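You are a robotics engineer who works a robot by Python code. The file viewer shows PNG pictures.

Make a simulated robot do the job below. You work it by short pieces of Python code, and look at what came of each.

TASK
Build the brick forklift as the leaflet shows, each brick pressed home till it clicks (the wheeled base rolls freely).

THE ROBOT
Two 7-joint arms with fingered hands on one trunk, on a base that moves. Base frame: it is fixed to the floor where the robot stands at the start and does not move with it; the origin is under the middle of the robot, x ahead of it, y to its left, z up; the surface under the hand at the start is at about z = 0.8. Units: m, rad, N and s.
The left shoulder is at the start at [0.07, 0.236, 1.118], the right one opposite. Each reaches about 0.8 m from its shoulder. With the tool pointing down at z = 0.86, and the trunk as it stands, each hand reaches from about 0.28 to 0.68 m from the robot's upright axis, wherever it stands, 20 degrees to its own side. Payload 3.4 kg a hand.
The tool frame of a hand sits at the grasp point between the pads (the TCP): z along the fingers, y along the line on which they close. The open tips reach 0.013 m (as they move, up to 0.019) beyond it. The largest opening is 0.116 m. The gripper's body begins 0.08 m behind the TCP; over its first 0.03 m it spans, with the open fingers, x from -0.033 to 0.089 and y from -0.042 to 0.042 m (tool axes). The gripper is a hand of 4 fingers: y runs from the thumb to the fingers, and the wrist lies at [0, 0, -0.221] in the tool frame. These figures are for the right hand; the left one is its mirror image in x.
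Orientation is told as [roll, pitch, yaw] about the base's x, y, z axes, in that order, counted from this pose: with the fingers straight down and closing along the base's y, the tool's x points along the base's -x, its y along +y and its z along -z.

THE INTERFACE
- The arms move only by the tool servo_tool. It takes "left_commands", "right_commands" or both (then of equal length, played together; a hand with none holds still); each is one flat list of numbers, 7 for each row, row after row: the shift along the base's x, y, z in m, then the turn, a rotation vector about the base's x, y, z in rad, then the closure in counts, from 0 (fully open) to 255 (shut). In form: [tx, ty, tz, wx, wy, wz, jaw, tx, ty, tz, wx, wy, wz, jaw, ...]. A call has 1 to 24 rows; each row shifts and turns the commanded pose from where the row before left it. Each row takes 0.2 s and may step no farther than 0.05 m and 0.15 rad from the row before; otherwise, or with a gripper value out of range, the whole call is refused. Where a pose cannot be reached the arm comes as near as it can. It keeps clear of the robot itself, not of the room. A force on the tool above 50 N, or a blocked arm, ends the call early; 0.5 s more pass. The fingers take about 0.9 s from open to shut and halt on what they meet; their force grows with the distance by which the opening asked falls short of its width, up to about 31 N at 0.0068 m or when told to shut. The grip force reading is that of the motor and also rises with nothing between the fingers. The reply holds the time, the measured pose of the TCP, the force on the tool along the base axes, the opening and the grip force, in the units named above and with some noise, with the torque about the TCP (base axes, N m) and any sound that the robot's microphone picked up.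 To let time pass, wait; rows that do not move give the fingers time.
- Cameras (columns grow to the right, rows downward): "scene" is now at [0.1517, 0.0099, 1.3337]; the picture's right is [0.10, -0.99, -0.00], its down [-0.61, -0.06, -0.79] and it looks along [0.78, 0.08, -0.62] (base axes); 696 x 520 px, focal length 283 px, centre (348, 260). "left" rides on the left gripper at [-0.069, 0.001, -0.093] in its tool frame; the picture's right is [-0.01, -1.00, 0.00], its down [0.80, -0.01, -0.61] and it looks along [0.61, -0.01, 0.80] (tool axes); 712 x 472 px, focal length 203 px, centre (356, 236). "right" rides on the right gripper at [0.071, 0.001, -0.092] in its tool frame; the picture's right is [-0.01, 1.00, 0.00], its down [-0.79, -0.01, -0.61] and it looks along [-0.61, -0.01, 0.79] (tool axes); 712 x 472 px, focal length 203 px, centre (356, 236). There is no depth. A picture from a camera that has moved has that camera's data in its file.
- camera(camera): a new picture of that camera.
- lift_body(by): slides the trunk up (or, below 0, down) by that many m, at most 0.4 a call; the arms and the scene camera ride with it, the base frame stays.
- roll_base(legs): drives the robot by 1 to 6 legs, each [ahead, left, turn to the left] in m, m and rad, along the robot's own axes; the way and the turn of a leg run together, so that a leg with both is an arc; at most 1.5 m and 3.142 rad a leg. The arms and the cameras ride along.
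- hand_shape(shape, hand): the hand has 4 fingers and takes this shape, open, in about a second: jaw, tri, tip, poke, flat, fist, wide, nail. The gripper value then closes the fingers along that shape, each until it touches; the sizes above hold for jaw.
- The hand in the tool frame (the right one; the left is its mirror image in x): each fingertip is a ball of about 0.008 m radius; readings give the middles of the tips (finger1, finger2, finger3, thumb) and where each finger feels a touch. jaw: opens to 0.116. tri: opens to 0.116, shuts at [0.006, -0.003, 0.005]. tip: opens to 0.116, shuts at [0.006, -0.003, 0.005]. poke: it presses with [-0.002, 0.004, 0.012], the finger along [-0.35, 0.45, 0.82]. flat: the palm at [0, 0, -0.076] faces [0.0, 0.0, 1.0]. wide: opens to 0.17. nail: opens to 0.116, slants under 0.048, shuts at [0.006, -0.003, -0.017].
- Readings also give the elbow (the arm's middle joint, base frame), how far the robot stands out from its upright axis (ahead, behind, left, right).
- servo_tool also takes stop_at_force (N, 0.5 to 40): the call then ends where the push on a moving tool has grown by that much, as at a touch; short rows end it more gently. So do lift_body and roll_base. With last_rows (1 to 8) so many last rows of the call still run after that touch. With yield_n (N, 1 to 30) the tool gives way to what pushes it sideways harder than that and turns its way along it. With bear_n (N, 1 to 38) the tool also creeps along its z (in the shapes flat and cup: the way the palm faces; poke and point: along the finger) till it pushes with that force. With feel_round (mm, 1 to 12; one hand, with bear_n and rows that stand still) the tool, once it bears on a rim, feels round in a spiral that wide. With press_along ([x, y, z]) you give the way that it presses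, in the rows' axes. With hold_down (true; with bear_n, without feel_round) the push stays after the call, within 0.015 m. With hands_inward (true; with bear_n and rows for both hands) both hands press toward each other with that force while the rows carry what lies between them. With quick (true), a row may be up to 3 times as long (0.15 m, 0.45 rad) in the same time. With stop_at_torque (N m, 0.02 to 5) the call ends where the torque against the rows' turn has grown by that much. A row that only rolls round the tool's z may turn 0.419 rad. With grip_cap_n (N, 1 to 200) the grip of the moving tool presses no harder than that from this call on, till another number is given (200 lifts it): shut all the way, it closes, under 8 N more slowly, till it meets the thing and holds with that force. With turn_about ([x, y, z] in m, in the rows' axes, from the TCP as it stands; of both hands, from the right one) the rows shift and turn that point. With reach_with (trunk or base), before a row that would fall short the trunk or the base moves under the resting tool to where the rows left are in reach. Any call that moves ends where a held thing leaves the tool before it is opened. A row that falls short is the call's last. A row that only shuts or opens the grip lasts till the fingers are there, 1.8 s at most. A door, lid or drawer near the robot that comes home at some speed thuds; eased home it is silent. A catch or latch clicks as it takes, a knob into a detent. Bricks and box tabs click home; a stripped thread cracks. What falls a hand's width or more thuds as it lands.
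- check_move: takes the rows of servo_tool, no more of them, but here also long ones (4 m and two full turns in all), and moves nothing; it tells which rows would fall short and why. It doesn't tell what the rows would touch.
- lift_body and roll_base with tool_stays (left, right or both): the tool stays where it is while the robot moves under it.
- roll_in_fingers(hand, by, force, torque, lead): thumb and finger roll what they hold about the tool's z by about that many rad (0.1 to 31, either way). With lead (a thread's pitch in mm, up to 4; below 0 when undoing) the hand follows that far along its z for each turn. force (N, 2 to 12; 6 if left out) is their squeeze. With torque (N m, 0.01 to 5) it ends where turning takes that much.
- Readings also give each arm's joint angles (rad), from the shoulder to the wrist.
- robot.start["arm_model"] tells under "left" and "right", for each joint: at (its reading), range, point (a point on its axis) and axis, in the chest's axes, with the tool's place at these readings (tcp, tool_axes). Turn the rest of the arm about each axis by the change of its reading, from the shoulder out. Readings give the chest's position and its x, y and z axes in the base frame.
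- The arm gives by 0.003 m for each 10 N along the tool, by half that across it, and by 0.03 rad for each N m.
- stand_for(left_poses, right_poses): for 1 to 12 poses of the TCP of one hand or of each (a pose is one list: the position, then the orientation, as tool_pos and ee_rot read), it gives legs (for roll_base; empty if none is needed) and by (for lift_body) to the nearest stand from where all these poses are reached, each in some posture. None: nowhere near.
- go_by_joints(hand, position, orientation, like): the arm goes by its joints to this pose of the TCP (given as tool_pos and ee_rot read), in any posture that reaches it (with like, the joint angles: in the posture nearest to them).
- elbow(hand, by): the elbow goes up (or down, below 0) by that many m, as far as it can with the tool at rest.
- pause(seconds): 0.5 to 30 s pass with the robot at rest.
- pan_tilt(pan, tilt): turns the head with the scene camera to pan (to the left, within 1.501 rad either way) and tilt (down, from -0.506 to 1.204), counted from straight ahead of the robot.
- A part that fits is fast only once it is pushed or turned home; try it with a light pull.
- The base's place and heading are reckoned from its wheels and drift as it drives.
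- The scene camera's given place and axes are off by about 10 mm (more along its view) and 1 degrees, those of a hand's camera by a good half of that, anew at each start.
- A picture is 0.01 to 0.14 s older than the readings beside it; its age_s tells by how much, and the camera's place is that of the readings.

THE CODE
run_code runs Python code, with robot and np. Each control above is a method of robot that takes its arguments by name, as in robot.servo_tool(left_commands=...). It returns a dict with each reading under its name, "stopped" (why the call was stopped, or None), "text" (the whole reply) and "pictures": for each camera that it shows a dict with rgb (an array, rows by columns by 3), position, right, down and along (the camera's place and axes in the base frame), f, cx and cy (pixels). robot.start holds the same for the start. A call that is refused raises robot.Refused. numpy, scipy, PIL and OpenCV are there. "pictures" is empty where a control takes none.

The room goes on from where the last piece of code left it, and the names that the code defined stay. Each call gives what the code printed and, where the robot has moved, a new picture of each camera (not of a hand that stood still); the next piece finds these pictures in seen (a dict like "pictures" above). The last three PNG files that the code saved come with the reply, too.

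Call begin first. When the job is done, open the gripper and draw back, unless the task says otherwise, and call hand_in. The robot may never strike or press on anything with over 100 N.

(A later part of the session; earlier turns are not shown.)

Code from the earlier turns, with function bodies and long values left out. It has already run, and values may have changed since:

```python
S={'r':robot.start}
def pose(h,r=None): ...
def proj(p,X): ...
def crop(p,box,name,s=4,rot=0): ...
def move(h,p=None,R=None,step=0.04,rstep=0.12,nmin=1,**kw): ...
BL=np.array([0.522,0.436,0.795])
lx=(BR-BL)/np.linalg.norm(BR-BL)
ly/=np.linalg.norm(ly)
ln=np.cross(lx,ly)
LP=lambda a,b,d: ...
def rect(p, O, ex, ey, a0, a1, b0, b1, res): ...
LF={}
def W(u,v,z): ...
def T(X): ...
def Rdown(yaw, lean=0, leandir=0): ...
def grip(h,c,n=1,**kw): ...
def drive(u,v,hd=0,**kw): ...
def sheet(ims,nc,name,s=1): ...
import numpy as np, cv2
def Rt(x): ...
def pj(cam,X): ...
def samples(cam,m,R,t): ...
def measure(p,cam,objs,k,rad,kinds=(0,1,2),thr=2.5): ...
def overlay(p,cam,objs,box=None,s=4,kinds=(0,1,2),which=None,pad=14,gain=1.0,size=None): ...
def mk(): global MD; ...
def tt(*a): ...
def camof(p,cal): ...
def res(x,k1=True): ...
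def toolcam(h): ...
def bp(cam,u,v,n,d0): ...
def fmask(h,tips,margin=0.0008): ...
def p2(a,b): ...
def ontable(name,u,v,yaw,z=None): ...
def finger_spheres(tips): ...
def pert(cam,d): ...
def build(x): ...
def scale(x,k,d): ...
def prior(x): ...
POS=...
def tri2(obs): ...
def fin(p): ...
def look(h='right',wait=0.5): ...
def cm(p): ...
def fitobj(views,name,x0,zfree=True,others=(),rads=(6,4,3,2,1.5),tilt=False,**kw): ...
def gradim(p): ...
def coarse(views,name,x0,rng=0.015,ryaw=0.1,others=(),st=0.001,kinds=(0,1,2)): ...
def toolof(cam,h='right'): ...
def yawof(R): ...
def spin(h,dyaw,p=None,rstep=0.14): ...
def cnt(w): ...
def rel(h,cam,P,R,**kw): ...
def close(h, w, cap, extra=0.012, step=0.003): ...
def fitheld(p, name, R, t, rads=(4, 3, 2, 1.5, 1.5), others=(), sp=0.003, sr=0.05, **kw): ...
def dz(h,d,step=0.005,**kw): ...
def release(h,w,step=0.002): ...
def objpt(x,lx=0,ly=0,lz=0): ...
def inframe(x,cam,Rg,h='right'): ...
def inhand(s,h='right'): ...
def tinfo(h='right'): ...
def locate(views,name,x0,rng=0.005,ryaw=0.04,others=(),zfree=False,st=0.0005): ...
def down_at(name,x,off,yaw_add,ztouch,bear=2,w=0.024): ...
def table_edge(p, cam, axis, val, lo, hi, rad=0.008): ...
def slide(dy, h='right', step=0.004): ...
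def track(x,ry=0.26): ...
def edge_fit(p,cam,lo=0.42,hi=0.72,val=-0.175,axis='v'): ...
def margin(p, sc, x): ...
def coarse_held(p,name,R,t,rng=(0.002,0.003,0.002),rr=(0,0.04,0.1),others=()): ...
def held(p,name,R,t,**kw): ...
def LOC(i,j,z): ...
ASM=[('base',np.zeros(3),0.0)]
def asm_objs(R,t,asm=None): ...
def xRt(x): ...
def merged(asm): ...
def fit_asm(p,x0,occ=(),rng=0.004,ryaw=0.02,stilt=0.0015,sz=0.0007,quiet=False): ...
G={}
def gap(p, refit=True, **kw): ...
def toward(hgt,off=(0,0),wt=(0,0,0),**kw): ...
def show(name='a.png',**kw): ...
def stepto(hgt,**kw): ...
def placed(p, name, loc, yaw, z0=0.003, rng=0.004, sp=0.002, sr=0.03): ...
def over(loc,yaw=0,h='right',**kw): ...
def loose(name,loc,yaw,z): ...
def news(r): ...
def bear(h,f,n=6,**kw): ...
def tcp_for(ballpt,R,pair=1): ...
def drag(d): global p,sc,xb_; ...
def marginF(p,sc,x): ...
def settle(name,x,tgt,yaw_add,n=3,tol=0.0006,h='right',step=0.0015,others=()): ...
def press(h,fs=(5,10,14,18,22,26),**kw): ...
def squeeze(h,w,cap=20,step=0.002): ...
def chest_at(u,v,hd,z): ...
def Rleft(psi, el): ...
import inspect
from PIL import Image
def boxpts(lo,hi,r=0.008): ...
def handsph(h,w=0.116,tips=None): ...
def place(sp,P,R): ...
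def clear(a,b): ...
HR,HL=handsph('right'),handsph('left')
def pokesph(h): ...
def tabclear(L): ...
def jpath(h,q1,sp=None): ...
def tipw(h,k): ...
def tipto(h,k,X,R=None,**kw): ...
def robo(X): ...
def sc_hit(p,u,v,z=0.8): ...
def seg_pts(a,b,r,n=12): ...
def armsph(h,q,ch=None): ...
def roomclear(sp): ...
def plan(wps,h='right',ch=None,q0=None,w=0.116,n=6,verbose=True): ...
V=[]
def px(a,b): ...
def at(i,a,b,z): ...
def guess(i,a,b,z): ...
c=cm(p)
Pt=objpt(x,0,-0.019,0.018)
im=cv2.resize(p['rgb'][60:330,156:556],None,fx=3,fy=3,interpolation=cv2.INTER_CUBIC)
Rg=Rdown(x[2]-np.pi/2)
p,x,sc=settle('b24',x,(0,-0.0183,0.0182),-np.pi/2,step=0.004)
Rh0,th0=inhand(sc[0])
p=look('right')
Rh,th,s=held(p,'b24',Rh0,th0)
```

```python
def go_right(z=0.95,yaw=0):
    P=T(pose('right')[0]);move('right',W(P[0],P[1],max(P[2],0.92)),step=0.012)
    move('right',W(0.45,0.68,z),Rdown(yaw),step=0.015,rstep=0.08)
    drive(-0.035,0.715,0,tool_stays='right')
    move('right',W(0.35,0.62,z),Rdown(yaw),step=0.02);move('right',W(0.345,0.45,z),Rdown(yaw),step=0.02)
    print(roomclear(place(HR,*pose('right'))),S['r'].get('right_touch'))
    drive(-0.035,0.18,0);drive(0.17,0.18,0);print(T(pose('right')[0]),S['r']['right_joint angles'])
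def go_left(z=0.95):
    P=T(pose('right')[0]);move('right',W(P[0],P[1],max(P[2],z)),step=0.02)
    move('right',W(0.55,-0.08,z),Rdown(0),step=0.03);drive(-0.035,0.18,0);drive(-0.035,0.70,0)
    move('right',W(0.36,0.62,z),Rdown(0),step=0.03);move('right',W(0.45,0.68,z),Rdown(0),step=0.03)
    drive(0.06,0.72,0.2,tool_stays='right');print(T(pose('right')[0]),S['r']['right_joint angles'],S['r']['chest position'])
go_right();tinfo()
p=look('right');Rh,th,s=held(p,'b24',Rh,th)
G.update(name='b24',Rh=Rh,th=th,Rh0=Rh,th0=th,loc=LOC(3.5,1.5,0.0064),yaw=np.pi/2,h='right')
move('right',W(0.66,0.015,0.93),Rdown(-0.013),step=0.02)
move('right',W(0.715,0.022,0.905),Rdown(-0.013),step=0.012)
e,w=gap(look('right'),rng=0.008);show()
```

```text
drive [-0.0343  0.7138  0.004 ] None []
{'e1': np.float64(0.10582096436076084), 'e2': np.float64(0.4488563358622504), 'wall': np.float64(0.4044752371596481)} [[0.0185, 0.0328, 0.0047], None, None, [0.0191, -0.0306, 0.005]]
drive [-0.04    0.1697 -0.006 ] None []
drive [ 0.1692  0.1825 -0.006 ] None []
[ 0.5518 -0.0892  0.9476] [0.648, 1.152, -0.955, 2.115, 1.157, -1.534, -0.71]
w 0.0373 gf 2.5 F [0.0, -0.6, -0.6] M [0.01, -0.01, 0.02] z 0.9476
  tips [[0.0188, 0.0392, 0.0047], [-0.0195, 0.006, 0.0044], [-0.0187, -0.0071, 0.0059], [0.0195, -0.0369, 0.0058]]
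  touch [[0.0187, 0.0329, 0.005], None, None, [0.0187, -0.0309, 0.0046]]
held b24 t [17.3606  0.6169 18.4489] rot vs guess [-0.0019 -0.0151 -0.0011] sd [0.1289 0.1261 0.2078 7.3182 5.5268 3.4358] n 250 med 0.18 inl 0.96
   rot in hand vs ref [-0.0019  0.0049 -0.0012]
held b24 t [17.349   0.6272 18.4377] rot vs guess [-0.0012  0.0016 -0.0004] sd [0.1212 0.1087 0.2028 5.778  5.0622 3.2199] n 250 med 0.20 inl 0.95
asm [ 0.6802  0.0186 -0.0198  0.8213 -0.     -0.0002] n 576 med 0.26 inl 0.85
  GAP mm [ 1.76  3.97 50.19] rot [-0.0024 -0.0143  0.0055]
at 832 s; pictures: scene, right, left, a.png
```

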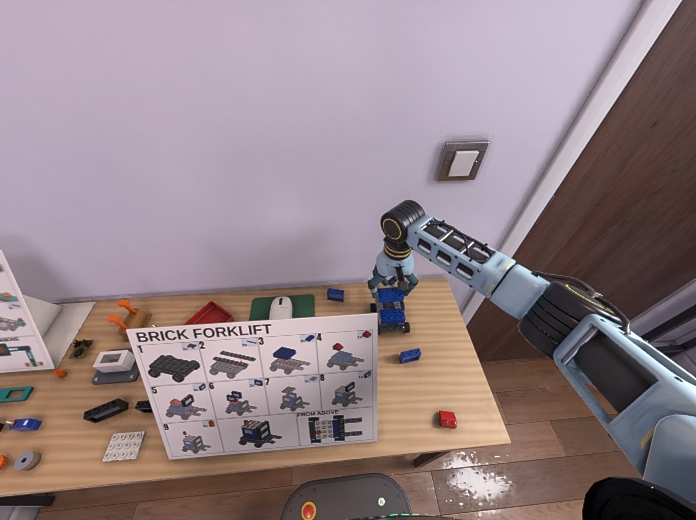

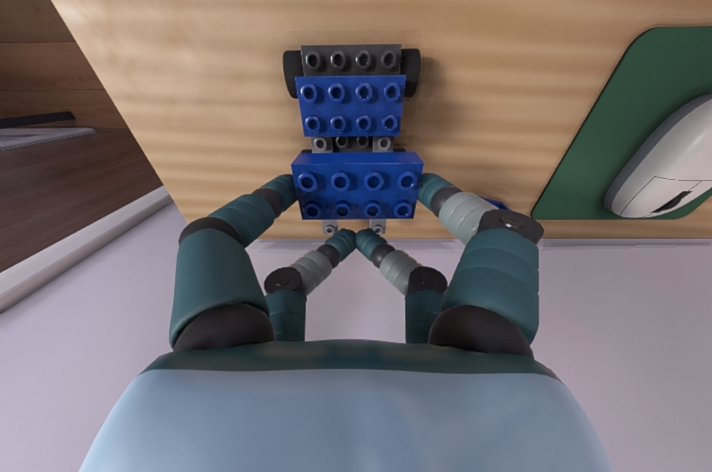

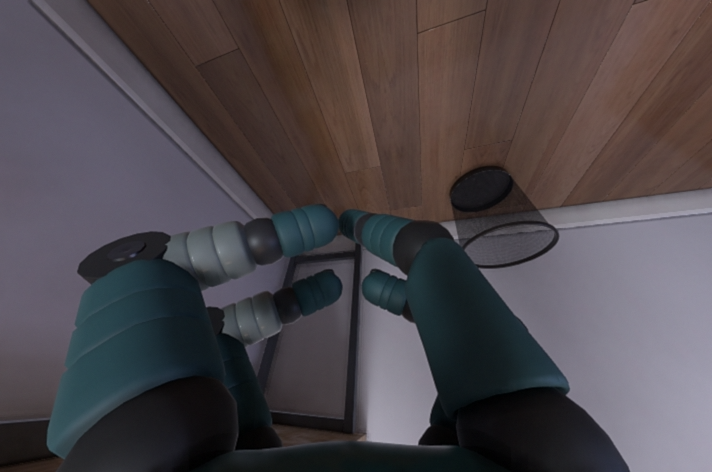

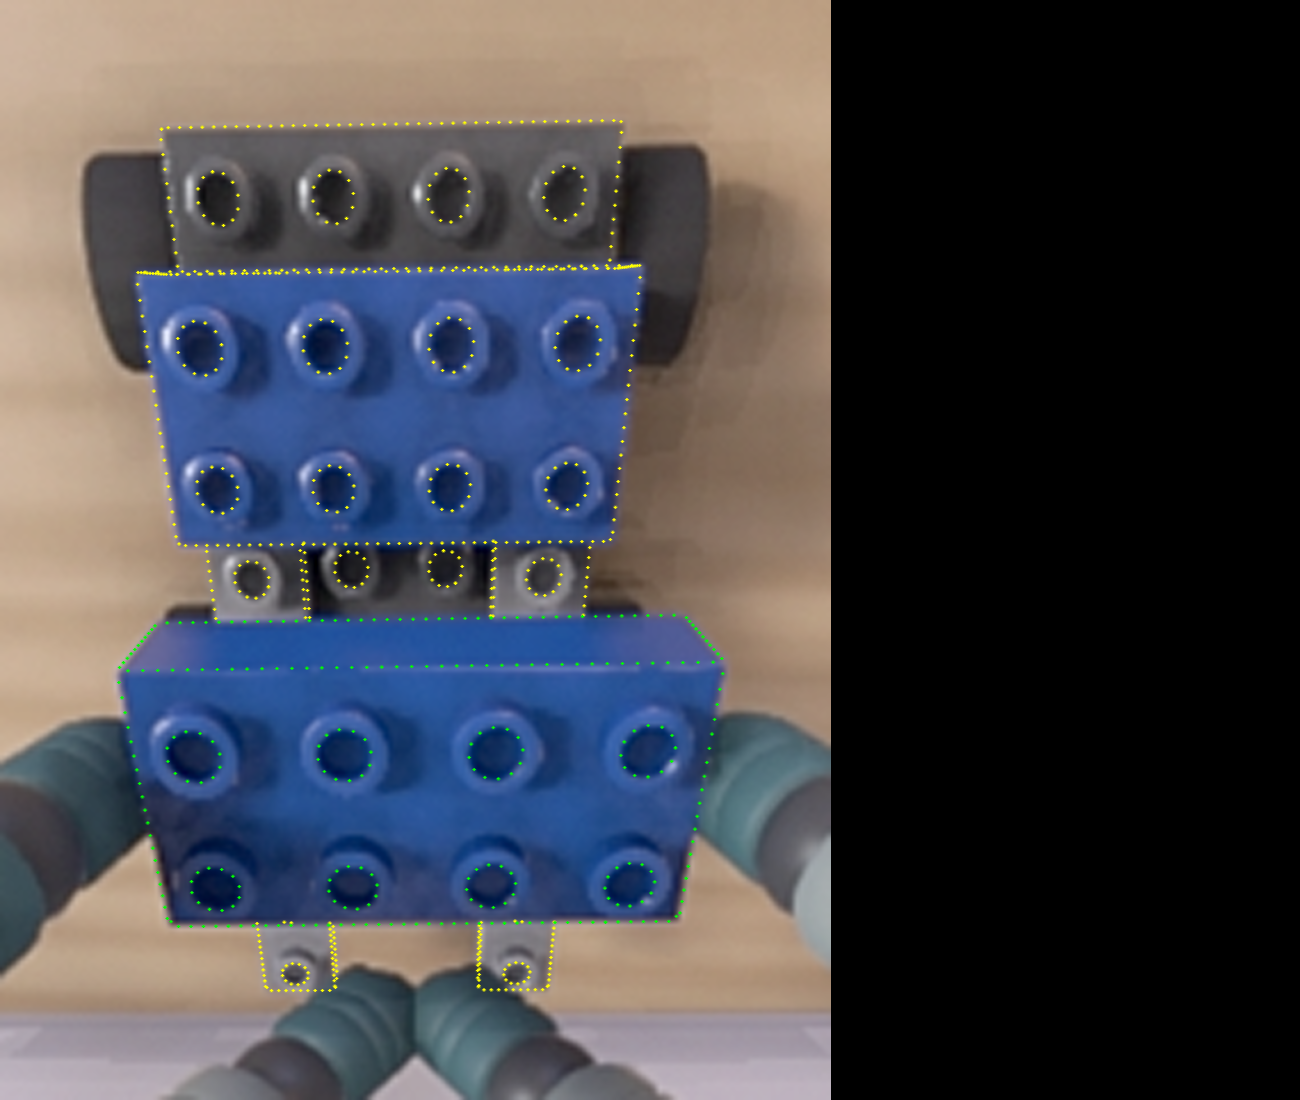

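```python
toward(0.028,off=(0.003,0),step=0.004,stop_at_force=3);gap(look('right'),rng=0.003,ryaw=0.02)
toward(0.008,off=(0.003,0),step=0.002,stop_at_force=2);gap(look('right'),rng=0.003,ryaw=0.02)
stepto(0.0065,off=(0.001,0));e,w=stepto(0.0057,off=(0.0003,0));show()
```

```text
held b24 t [17.3257  0.6118 18.4536] rot vs guess [-0.0006  0.001   0.0003] sd [0.1206 0.1092 0.204  5.7958 4.9848 3.2159] n 251 med 0.21 inl 0.95
asm [ 0.6804  0.0178 -0.0209  0.8212 -0.0001 -0.0002] n 466 med 0.25 inl 0.87
  GAP mm [ 3.08  0.01 27.63] rot [-0.0027 -0.0032  0.0049]
held b24 t [17.3334  0.6305 18.4488] rot vs guess [-0.0017  0.0024 -0.0005] sd [0.1419 0.1112 0.2081 5.9209 5.5101 3.2706] n 249 med 0.24 inl 0.84
asm [ 0.68    0.018  -0.0222  0.8223  0.     -0.    ] n 409 med 0.24 inl 0.87
  GAP mm [2.75 0.23 8.06] rot [-0.0016 -0.0002 -0.0026]
held b24 t [17.2407  0.6545 18.4976] rot vs guess [-0.0011 -0.0025 -0.0007] sd [0.1982 0.1286 0.2407 6.4735 6.6546 3.5558] n 199 med 0.21 inl 0.94
asm [ 0.6802  0.0189 -0.0213  0.8208 -0.     -0.0003] n 399 med 0.25 inl 0.90
  GAP mm [0.46 0.27 6.24] rot [ 0.0081  0.0055 -0.002 ]
  F [-0.07, 0.25, -0.46] M [-0.01, 0.01, 0.0]
held b24 t [17.1803  0.6538 18.5463] rot vs guess [-0.0006 -0.0016 -0.0001] sd [0.2002 0.1292 0.242  6.4873 6.6858 3.5621] n 201 med 0.21 inl 0.93
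asm [ 0.6802  0.02   -0.0229  0.8219 -0.0001 -0.0001] n 404 med 0.25 inl 0.88
  GAP mm [ 0.53 -0.02  5.85] rot [-0.0028 -0.0024 -0.002 ]
  F [-0.22, 0.07, -0.28] M [-0.02, 0.0, -0.01]
at 840 s; pictures: scene, right, a.png
```

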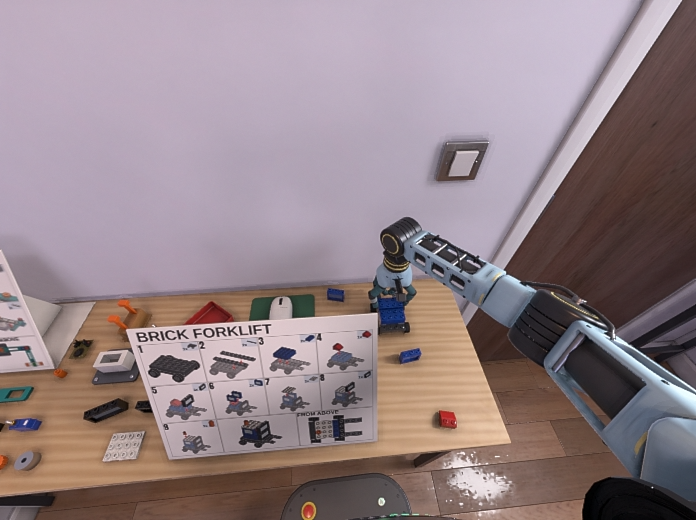

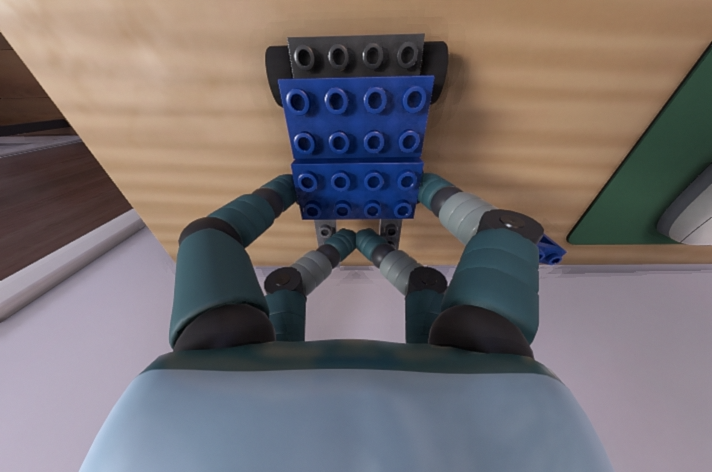

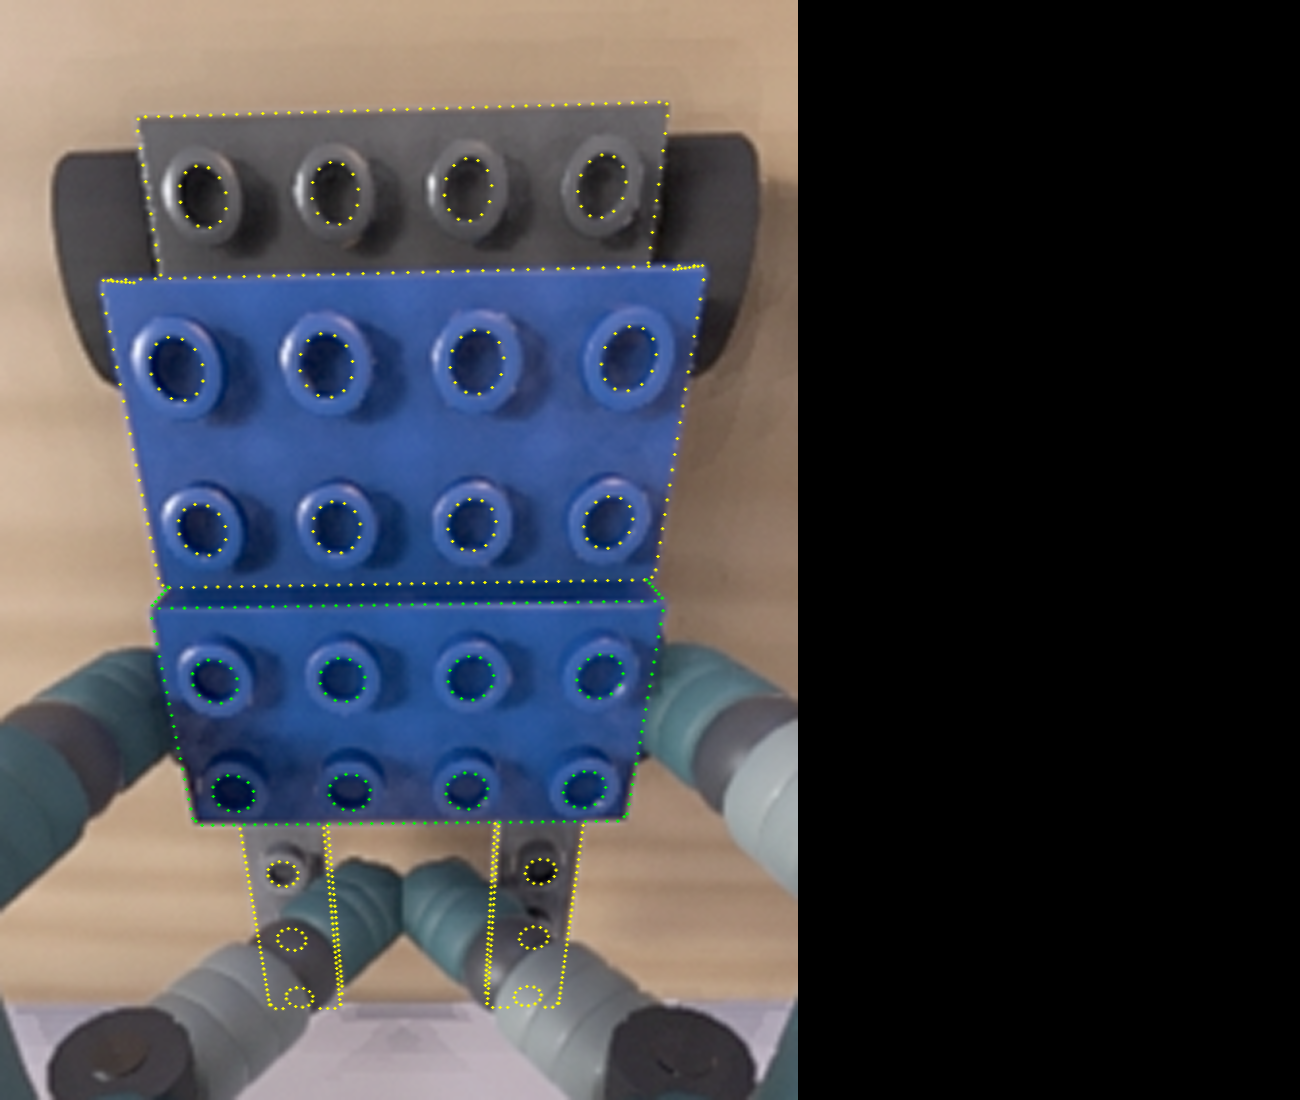

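```python
def setdown(hs=(0.0042,0.0029,0.0022),fmin=1.0,**kw):
    for hh in hs:
        e,w=stepto(hh,**kw)
        if S['r'][G['h']+'_mean force'][2]>fmin: break
    return e,w
e,w=setdown()
if e[2]<0.0039 and np.abs(e[:2]).max()<0.0008:
    if S['r']['right_mean force'][2]>2: dz('right',0.0005)
    release('right',0.055,step=0.008);release('right',0.076,step=0.002)
    dz('right',0.028,step=0.004)
    y=placed(look('right'),'b24',G['loc'],G['yaw'])
show()
```

```text
held b24 t [17.1765  0.6522 18.5371] rot vs guess [-0.     -0.0006 -0.0001] sd [0.2137 0.1356 0.2584 6.6083 6.8312 3.6387] n 194 med 0.21 inl 0.96
asm [ 0.68    0.0187 -0.0214  0.8199  0.     -0.0005] n 403 med 0.27 inl 0.86
  GAP mm [0.25 0.06 4.18] rot [-0.0014 -0.0027  0.0068]
  F [-0.08, -0.08, -0.02] M [0.04, 0.04, 0.03]
held b24 t [17.2076  0.5671 18.3476] rot vs guess [-0.0018 -0.0038 -0.0021] sd [0.2176 0.1392 0.2643 6.7094 7.007  3.6171] n 195 med 0.22 inl 0.93
asm [ 0.68    0.0202 -0.0223  0.8219  0.     -0.0001] n 401 med 0.25 inl 0.89
  GAP mm [0.32 0.04 3.44] rot [-0.001  -0.0051  0.002 ]
  F [-0.11, -0.17, 0.33] M [0.01, 0.02, -0.02]
held b24 t [17.1958  0.7027 17.9161] rot vs guess [-0.0018 -0.0066 -0.0006] sd [0.221  0.1426 0.2658 6.864  7.1491 3.6451] n 192 med 0.22 inl 0.92
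asm [ 0.6783  0.0189 -0.0238  0.8213  0.     -0.0002] n 399 med 0.25 inl 0.88
  GAP mm [0.21 0.03 3.13] rot [ 0.0022 -0.0006  0.0025]
  F [0.09, 0.68, 2.48] M [0.05, 0.02, 0.01]
asm [ 0.679   0.0198 -0.0447  0.821 ] PART mm [0.26 0.05 3.79] rot [ 0.0042 -0.0033  0.0014] sd [ 0.32  0.21  0.36 11.35 12.91  4.46] n 876 med 0.22 inl 0.89
at 853 s; pictures: scene, right, a.png
```

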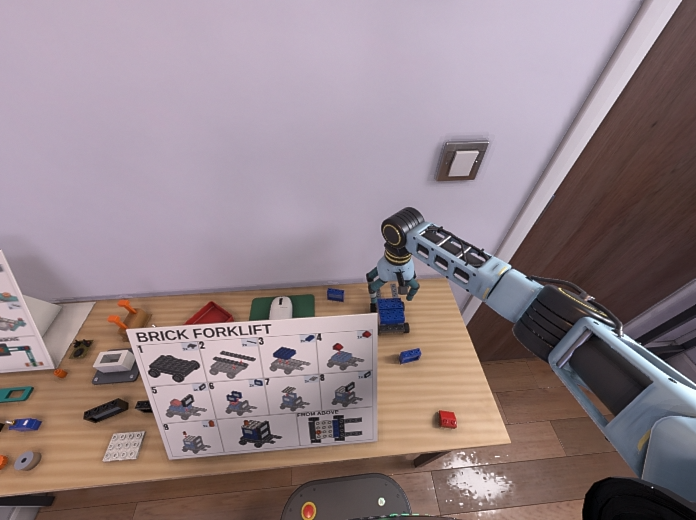

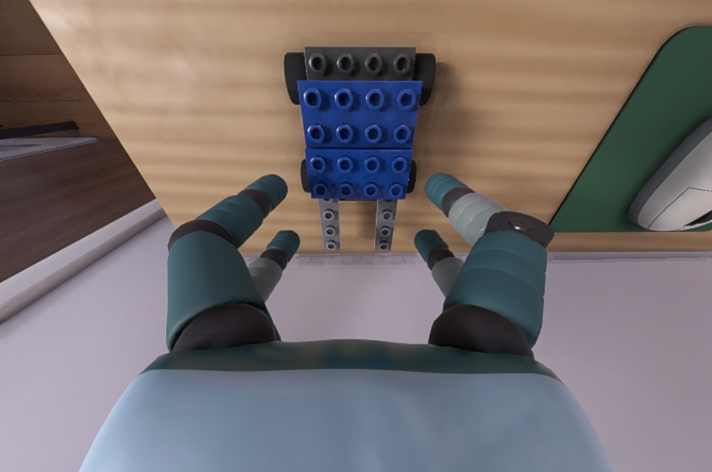

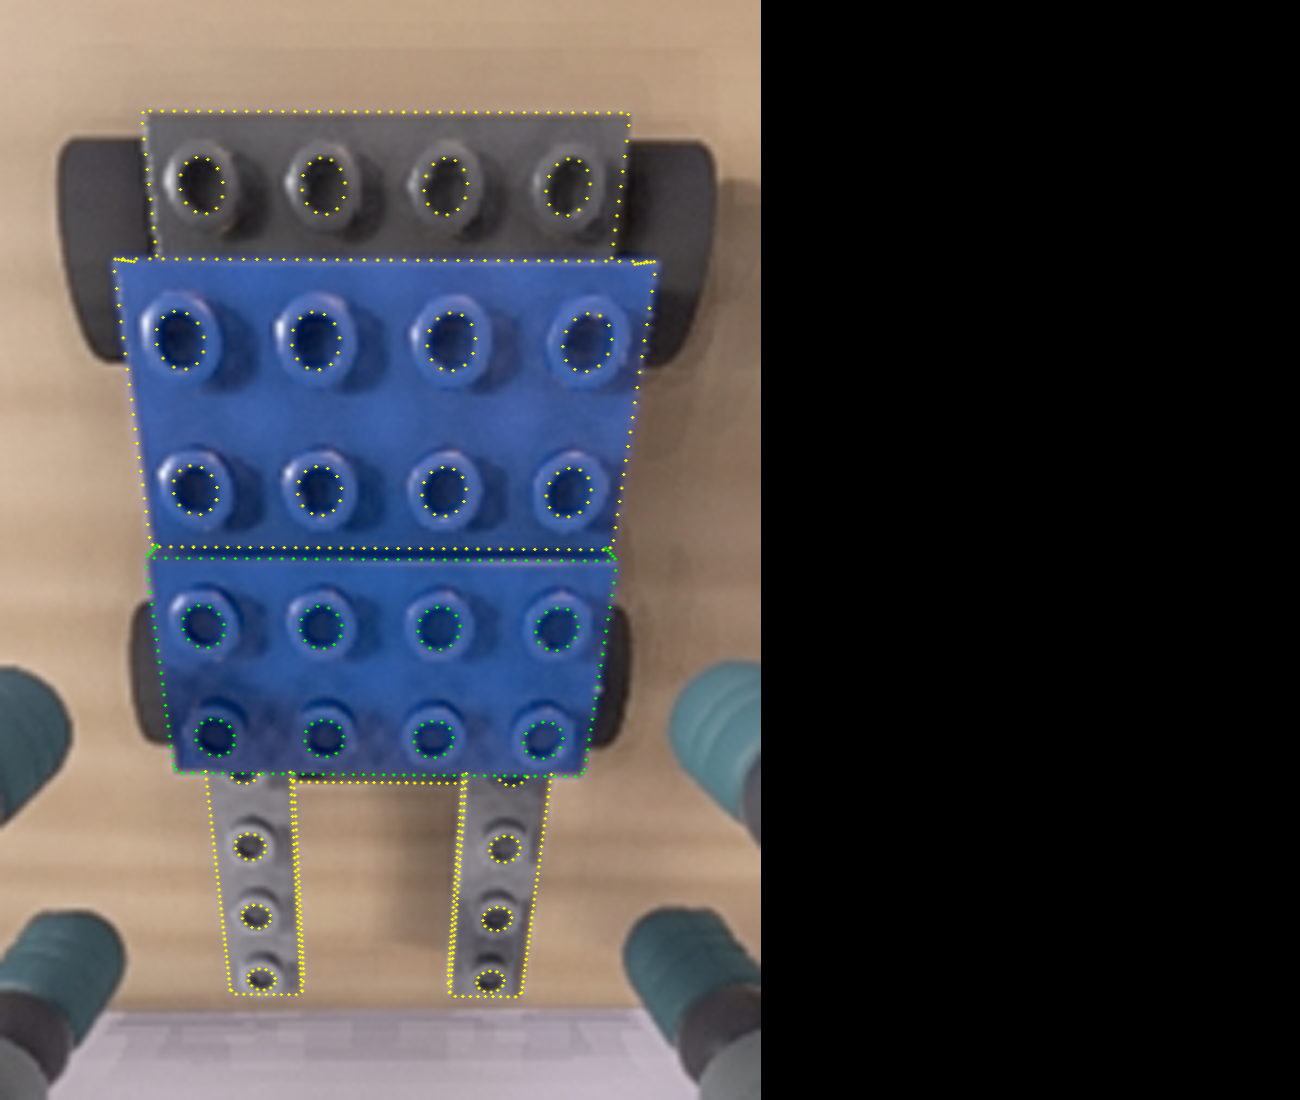

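```python
def pressat(top,dx=0.019,dy=0,fs=(5,10,14,18,22,26),extra=()):
    grip('right',255,n=3,grip_cap_n=10)
    oc_=loose(G['name'],G['loc'],G['yaw'],0.003)
    over(G['loc']+[dx,dy,top+0.003+0.017+0.005],occ=oc_,step=0.002,stop_at_force=3)
    over(G['loc']+[dx,dy,top+0.003+0.017+0.002],occ=oc_,step=0.001,stop_at_force=3)
    return press('right',fs=fs)
r=pressat(0.0192)
dz('right',0.006,step=0.002);dz('right',0.012,step=0.004);grip('right',cnt(0.10),n=3)
y=placed(look('right'),'b24',G['loc'],G['yaw'],z0=0.001,rng=0.007);show()
```

```text
tool in model [-1.39 -0.97  4.38] asm [ 0.679   0.0198 -0.0435  0.8209] inl 0.88
tool in model [0.78 0.27 1.64] asm [ 0.6788  0.0196 -0.0453  0.8208] inl 0.91
bear 5 T [0.716  0.0184 0.8787] F [-0.01, 0.46, 3.93] [-0.9, 0.6, 4.1] M [0.04, 0.1, -0.02] w 0.0 {}
bear 10 T [0.7164 0.0199 0.8756] F [0.37, 1.61, 7.11] [-0.2, 2.3, 9.5] M [0.15, 0.17, -0.01] w 0.0 {}
bear 14 T [0.7156 0.0189 0.8741] F [0.52, 1.78, 10.88] [0.5, 0.9, 13.1] M [0.13, 0.18, 0.0] w 0.0 {'heard': 'click'}
asm [ 0.6783  0.0191 -0.045   0.8212] PART mm [ 0.31  0.03 -0.07] rot [ 0.0036 -0.0065  0.0025] sd [ 0.32  0.22  0.38 11.75 12.38  4.75] n 897 med 0.23 inl 0.89
at 868 s; pictures: scene, right, a.png
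```

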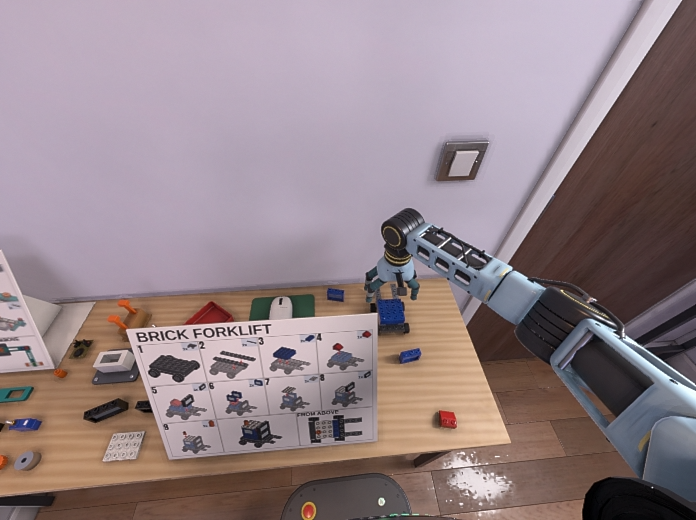

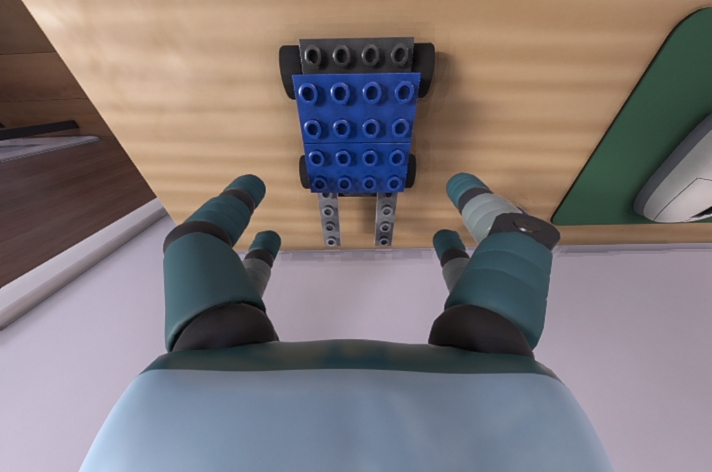

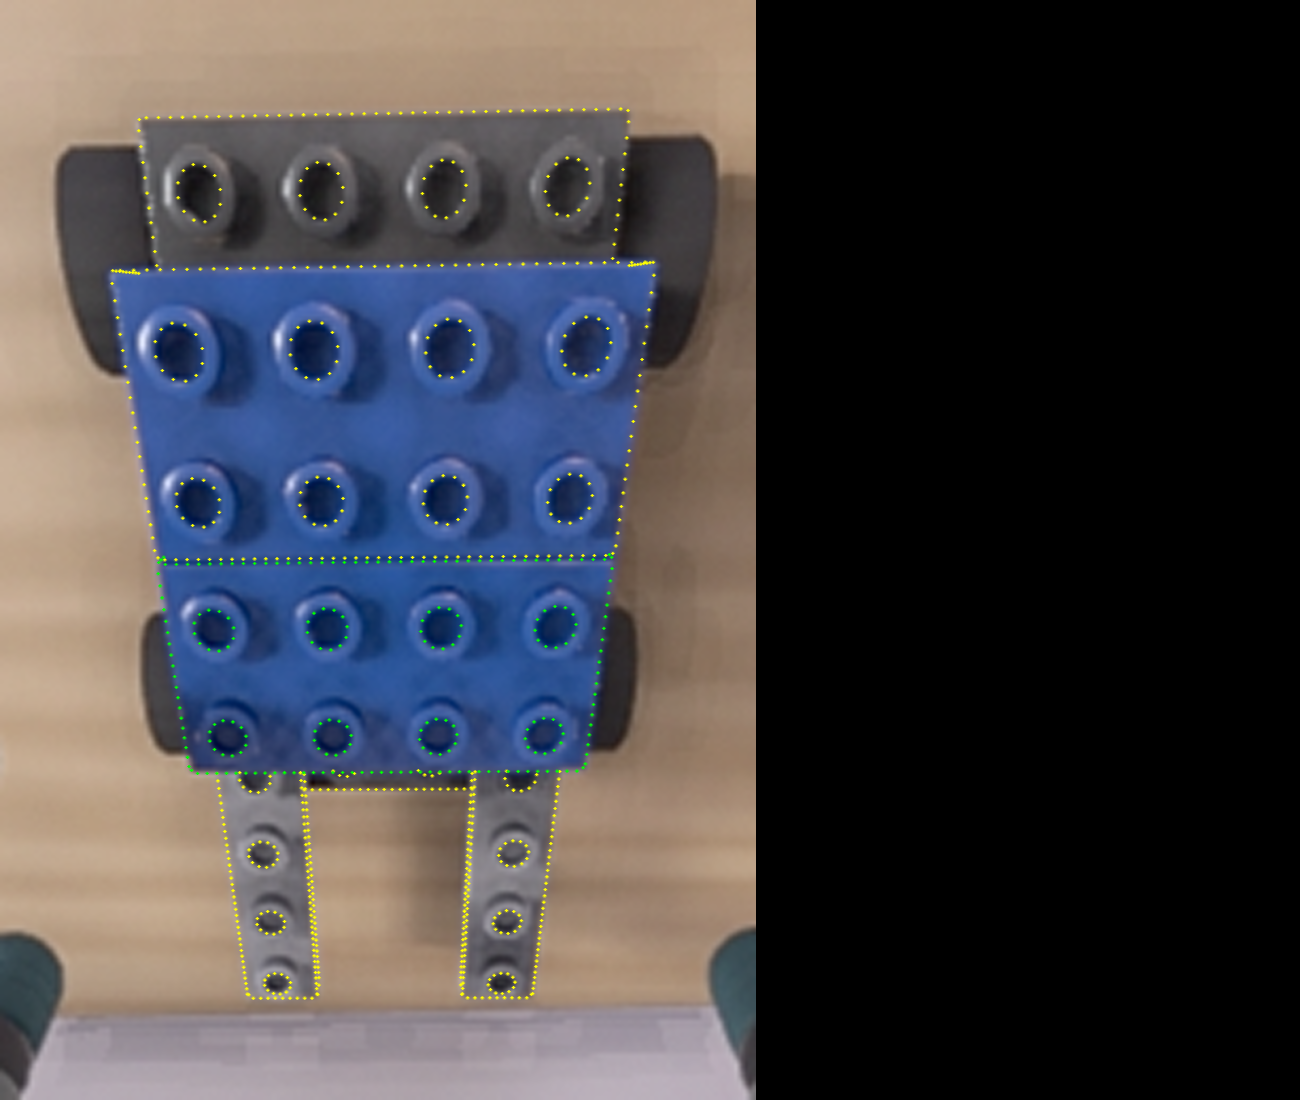

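```python
ASM.append(('b24',G['loc'].copy(),G['yaw']));MD['asm']=merged(ASM)
import os;print(sorted((f,os.path.getsize(f)) for f in os.listdir('.') if not f.startswith('.')))
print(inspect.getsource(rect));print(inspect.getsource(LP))
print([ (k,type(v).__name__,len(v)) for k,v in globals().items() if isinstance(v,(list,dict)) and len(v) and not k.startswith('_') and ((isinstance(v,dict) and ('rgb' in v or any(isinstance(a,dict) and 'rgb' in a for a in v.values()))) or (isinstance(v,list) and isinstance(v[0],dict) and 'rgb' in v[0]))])
```

```text
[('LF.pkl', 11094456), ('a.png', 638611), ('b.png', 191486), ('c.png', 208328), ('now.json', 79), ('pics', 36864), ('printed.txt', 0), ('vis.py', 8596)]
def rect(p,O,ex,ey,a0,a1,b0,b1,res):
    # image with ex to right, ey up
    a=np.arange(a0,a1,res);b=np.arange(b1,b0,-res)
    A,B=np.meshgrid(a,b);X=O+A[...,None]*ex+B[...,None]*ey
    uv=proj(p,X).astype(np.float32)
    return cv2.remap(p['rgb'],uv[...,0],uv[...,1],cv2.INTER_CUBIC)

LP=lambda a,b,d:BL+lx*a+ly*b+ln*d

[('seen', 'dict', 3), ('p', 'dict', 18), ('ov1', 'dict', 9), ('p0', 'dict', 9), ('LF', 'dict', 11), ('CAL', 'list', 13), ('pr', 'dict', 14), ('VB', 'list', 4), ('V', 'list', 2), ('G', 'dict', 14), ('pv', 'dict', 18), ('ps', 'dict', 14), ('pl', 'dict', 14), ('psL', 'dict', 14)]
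at 868 s; pictures: none, as the robot has not moved
```

```python
print(list(LF.keys()))
ims=[]
for k,p in LF.items():
    uv=proj(p,LP(0.21,0.15,0)[None]);c0=p['position'];d=p['along'];t=((BL-c0)@ln)/(d@ln);X=c0+d*t
    print(k,'looks at',np.round([(X-BL)@lx,(X-BL)@ly],3),'dist',round(float((c0-BL)@ln),3),'foot',np.round([(c0-BL)@lx,(c0-BL)@ly],3))
def best(a,b):
    out=[]
    for k,p in LF.items():
        X=np.array([LP(a+i*0.035,b+j*0.03,0) for i in (-1,0,1) for j in (-1,0,1)]);uv=proj(p,X)
        if (uv[:,0]<0).any() or (uv[:,0]>711).any() or (uv[:,1]<0).any() or (uv[:,1]>300).any(): continue
        out.append((np.linalg.norm(uv[7]-uv[1])*np.linalg.norm(uv[5]-uv[3]),k))
    return sorted(out,reverse=True)
for a,b in [(0.36,0.22),(0.06,0.135),(0.16,0.135),(0.26,0.135),(0.36,0.135),(0.06,0.05),(0.19,0.05),(0.34,0.05)]: print(a,b,best(a,b)[:2])
```

```text
[(0.06, 0.215), (0.16, 0.215), (0.26, 0.215), (0.36, 0.215), (0.36, 0.13), (0.26, 0.13), (0.16, 0.13), (0.06, 0.13), (0.06, 0.05), (0.19, 0.05), (0.34, 0.05)]
(0.06, 0.215) looks at [0.058 0.116] dist 0.146 foot [0.057 0.228]
(0.16, 0.215) looks at [0.164 0.118] dist 0.149 foot [0.163 0.233]
(0.26, 0.215) looks at [0.262 0.118] dist 0.148 foot [0.261 0.23 ]
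(0.36, 0.215) looks at [0.358 0.114] dist 0.15 foot [0.358 0.228]
(0.36, 0.13) looks at [0.363 0.03 ] dist 0.149 foot [0.363 0.143]
(0.26, 0.13) looks at [0.262 0.03 ] dist 0.148 foot [0.26  0.145]
(0.16, 0.13) looks at [0.159 0.031] dist 0.148 foot [0.157 0.143]
(0.06, 0.13) looks at [0.062 0.035] dist 0.147 foot [0.062 0.148]
(0.06, 0.05) looks at [ 0.061 -0.006] dist 0.147 foot [0.059 0.104]
(0.19, 0.05) looks at [ 0.192 -0.01 ] dist 0.148 foot [0.191 0.105]
(0.34, 0.05) looks at [ 0.338 -0.012] dist 0.149 foot [0.337 0.102]
0.36 0.22 [(np.float64(14566.897960364759), (0.26, 0.215)), (np.float64(13965.352335040228), (0.36, 0.215))]
0.06 0.135 [(np.float64(15736.591532872833), (0.16, 0.13)), (np.float64(13448.304950119087), (0.06, 0.13))]
0.16 0.135 [(np.float64(15868.243318193303), (0.26, 0.13)), (np.float64(14533.172704548444), (0.06, 0.13))]
0.26 0.135 [(np.float64(15354.601111641028), (0.36, 0.13)), (np.float64(15002.741417406005), (0.16, 0.13))]
0.36 0.135 [(np.float64(14801.229600300381), (0.26, 0.13)), (np.float64(14088.255388170934), (0.36, 0.13))]
0.06 0.05 [(np.float64(8767.287069931504), (0.19, 0.05)), (np.float64(7625.3498051576), (0.06, 0.05))]
0.19 0.05 [(np.float64(9197.524927017164), (0.34, 0.05)), (np.float64(8409.018620876628), (0.06, 0.05))]
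0.34 0.05 [(np.float64(8714.605197567327), (0.19, 0.05)), (np.float64(7772.303243603552), (0.34, 0.05))]
at 868 s; pictures: none, as the robot has not moved
```

```python
def pan_(k,hw=0.052,hh=0.045,res=0.00016): return rect(LF[k],BL,lx,ly,k[0]-hw,k[0]+hw,k[1]-hh,k[1]+hh,res)[:560,:648]
sheet([pan_(k) for k in [(0.36,0.215),(0.06,0.13),(0.16,0.13),(0.26,0.13)]],2,'a.png')
sheet([pan_(k) for k in [(0.36,0.13),(0.06,0.05),(0.19,0.05),(0.34,0.05)]],2,'b.png')
```

```text
at 868 s; pictures: a.png, b.png
```

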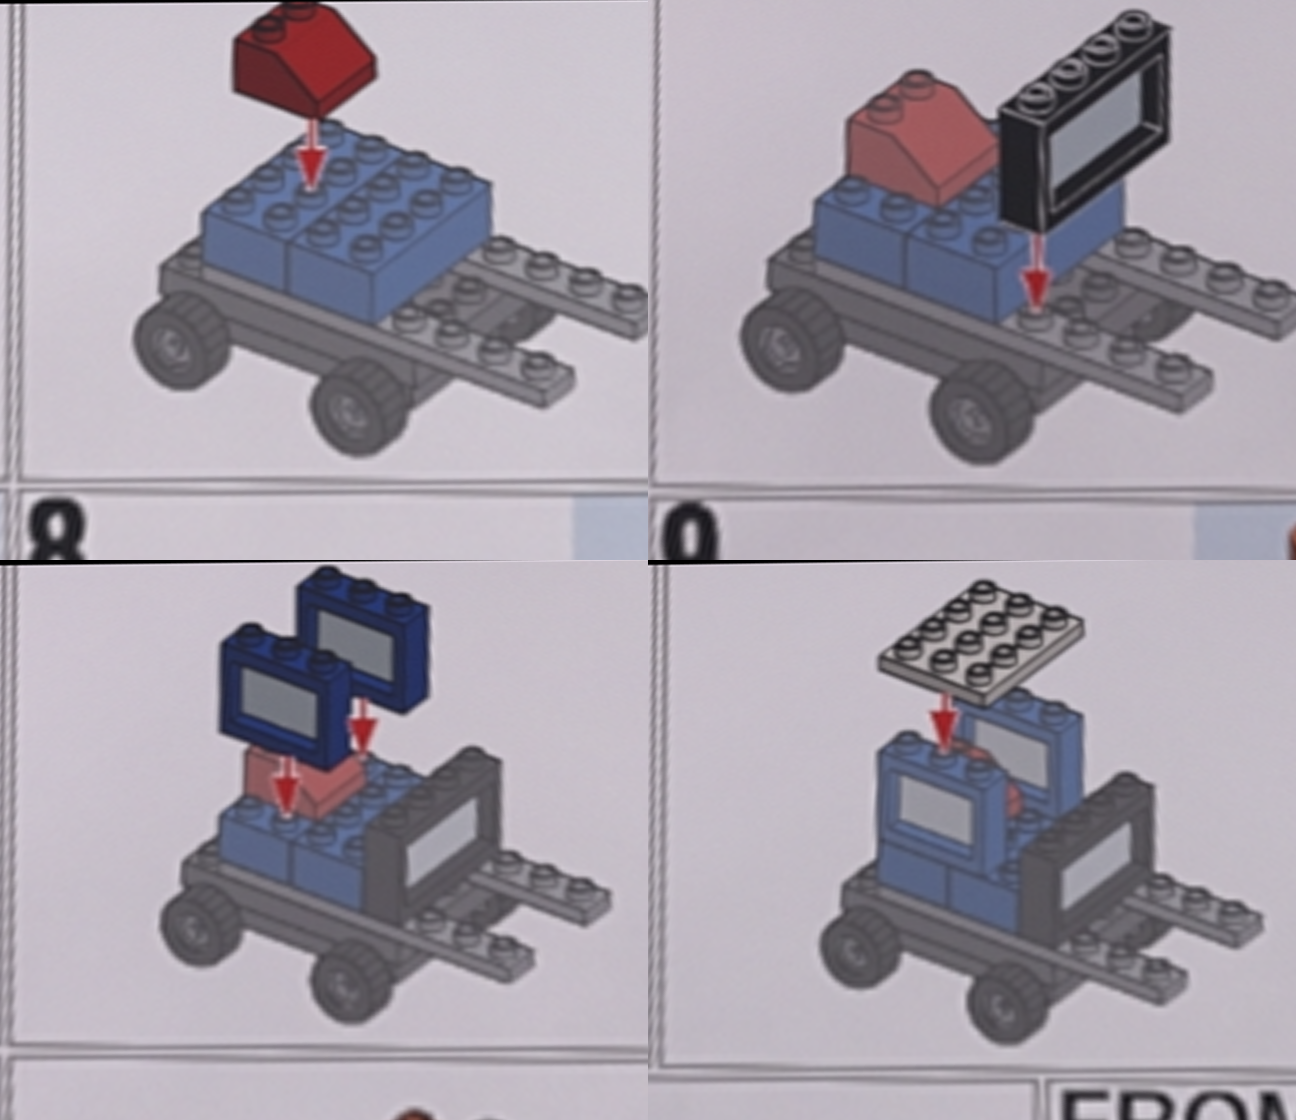

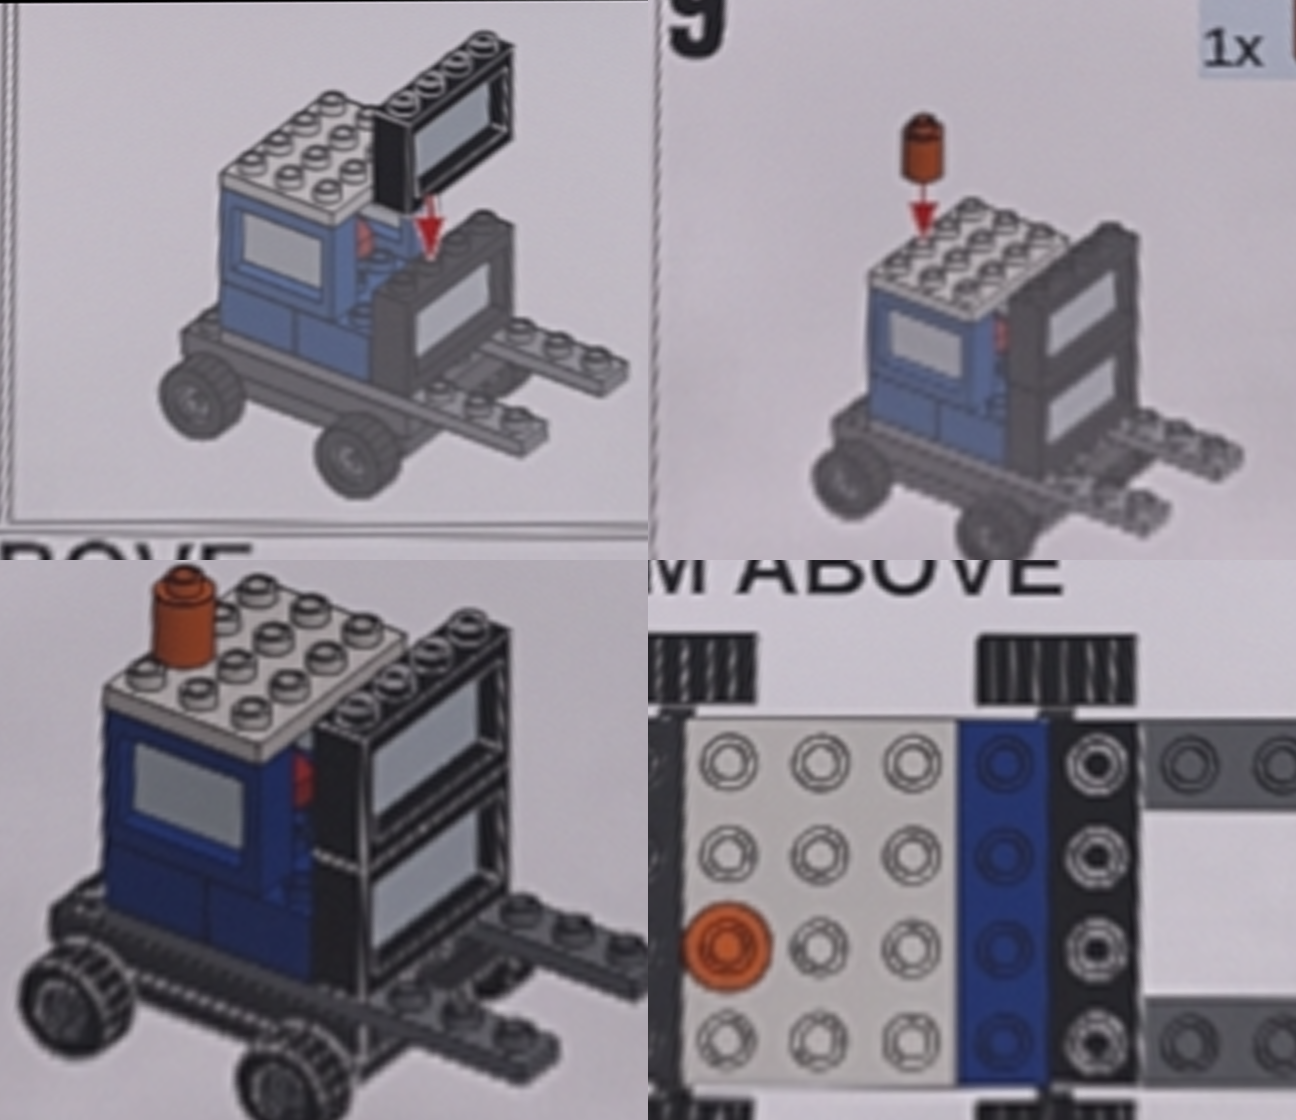

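```python
dz('right',0.04,step=0.02)
x=POS['red'].copy();x[:3]=[0.428,-0.058,-0.225]
plan([(W(0.6,-0.04,0.93),Rdown(0)),(objpt(x,0.016,0,0.08),Rdown(x[2])),(objpt(x,0.016,0,0.019),Rdown(x[2]))],w=0.045)
move('right',W(0.6,-0.04,0.93),Rdown(0),step=0.03);grip('right',cnt(0.046),n=3,grip_cap_n=10)
move('right',objpt(x,0.016,0,0.075),Rdown(x[2]),step=0.02)
p=look('right');x,sc=locate([p],'red',x,rng=0.01,ryaw=0.06)
p,x,sc=settle('red',x,(0.016,0,0.045),0,step=0.006);POS['red']=x
Image.fromarray(overlay(p,*sc[0],size=(1000,900),gain=1.3,pad=20)).save('a.png');print(S['r']['right_joint angles'])
```

```text
[ 0.6  -0.04  0.93] q [ 1.17  0.95 -1.53  1.88  1.26 -1.37 -0.62] err 0.0000 margin 0.63 hand e1,e2,wall [ 75. 785.  54.] arm [118. 803.  65.]
[ 0.444 -0.062  0.879] q [ 0.53  1.27 -1.27  2.34  0.86 -1.29 -0.22] err 0.0000 margin 0.17 hand e1,e2,wall [ 86. 844. 175.] arm [116. 873. 186.]
[ 0.444 -0.062  0.818] q [ 0.37  1.15 -1.23  2.16  0.73 -1.21 -0.26] err 0.0000 margin 0.20 hand e1,e2,wall [102. 876. 304.] arm [138. 907. 316.]
red u,v,yaw,z [ 0.4248 -0.0566 -0.239   0.7993] tilt [0. 0.] n 158 med 0.21 inl 0.89
red u,v,yaw,z [ 0.4249 -0.0567 -0.2432  0.7993] tilt [ 0. -0.] n 156 med 0.29 inl 0.81
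tool in obj frame [17.461  -1.9355 75.8771] [ 0.0013 -0.0035  0.0172]
red u,v,yaw,z [ 0.4258 -0.0572 -0.2425  0.7993] tilt [-0.  0.] n 157 med 0.31 inl 0.83
tool in obj frame [15.2679  0.5056 43.5336] [-0.     -0.0016 -0.0003]
red u,v,yaw,z [ 0.4265 -0.0569 -0.2595  0.7993] tilt [ 0. -0.] n 167 med 0.22 inl 0.79
tool in obj frame [15.4316  0.8054 45.8327] [ 0.0003 -0.0013  0.0158]
red u,v,yaw,z [ 0.4254 -0.056  -0.252   0.7993] tilt [ 0. -0.] n 155 med 0.26 inl 0.88
tool in obj frame [16.424  -0.0347 46.2909] [ 0.0029  0.0061 -0.0082]
[0.26, 1.176, -1.056, 2.246, 0.766, -1.293, -0.262]
at 881 s; pictures: scene, right, a.png
```

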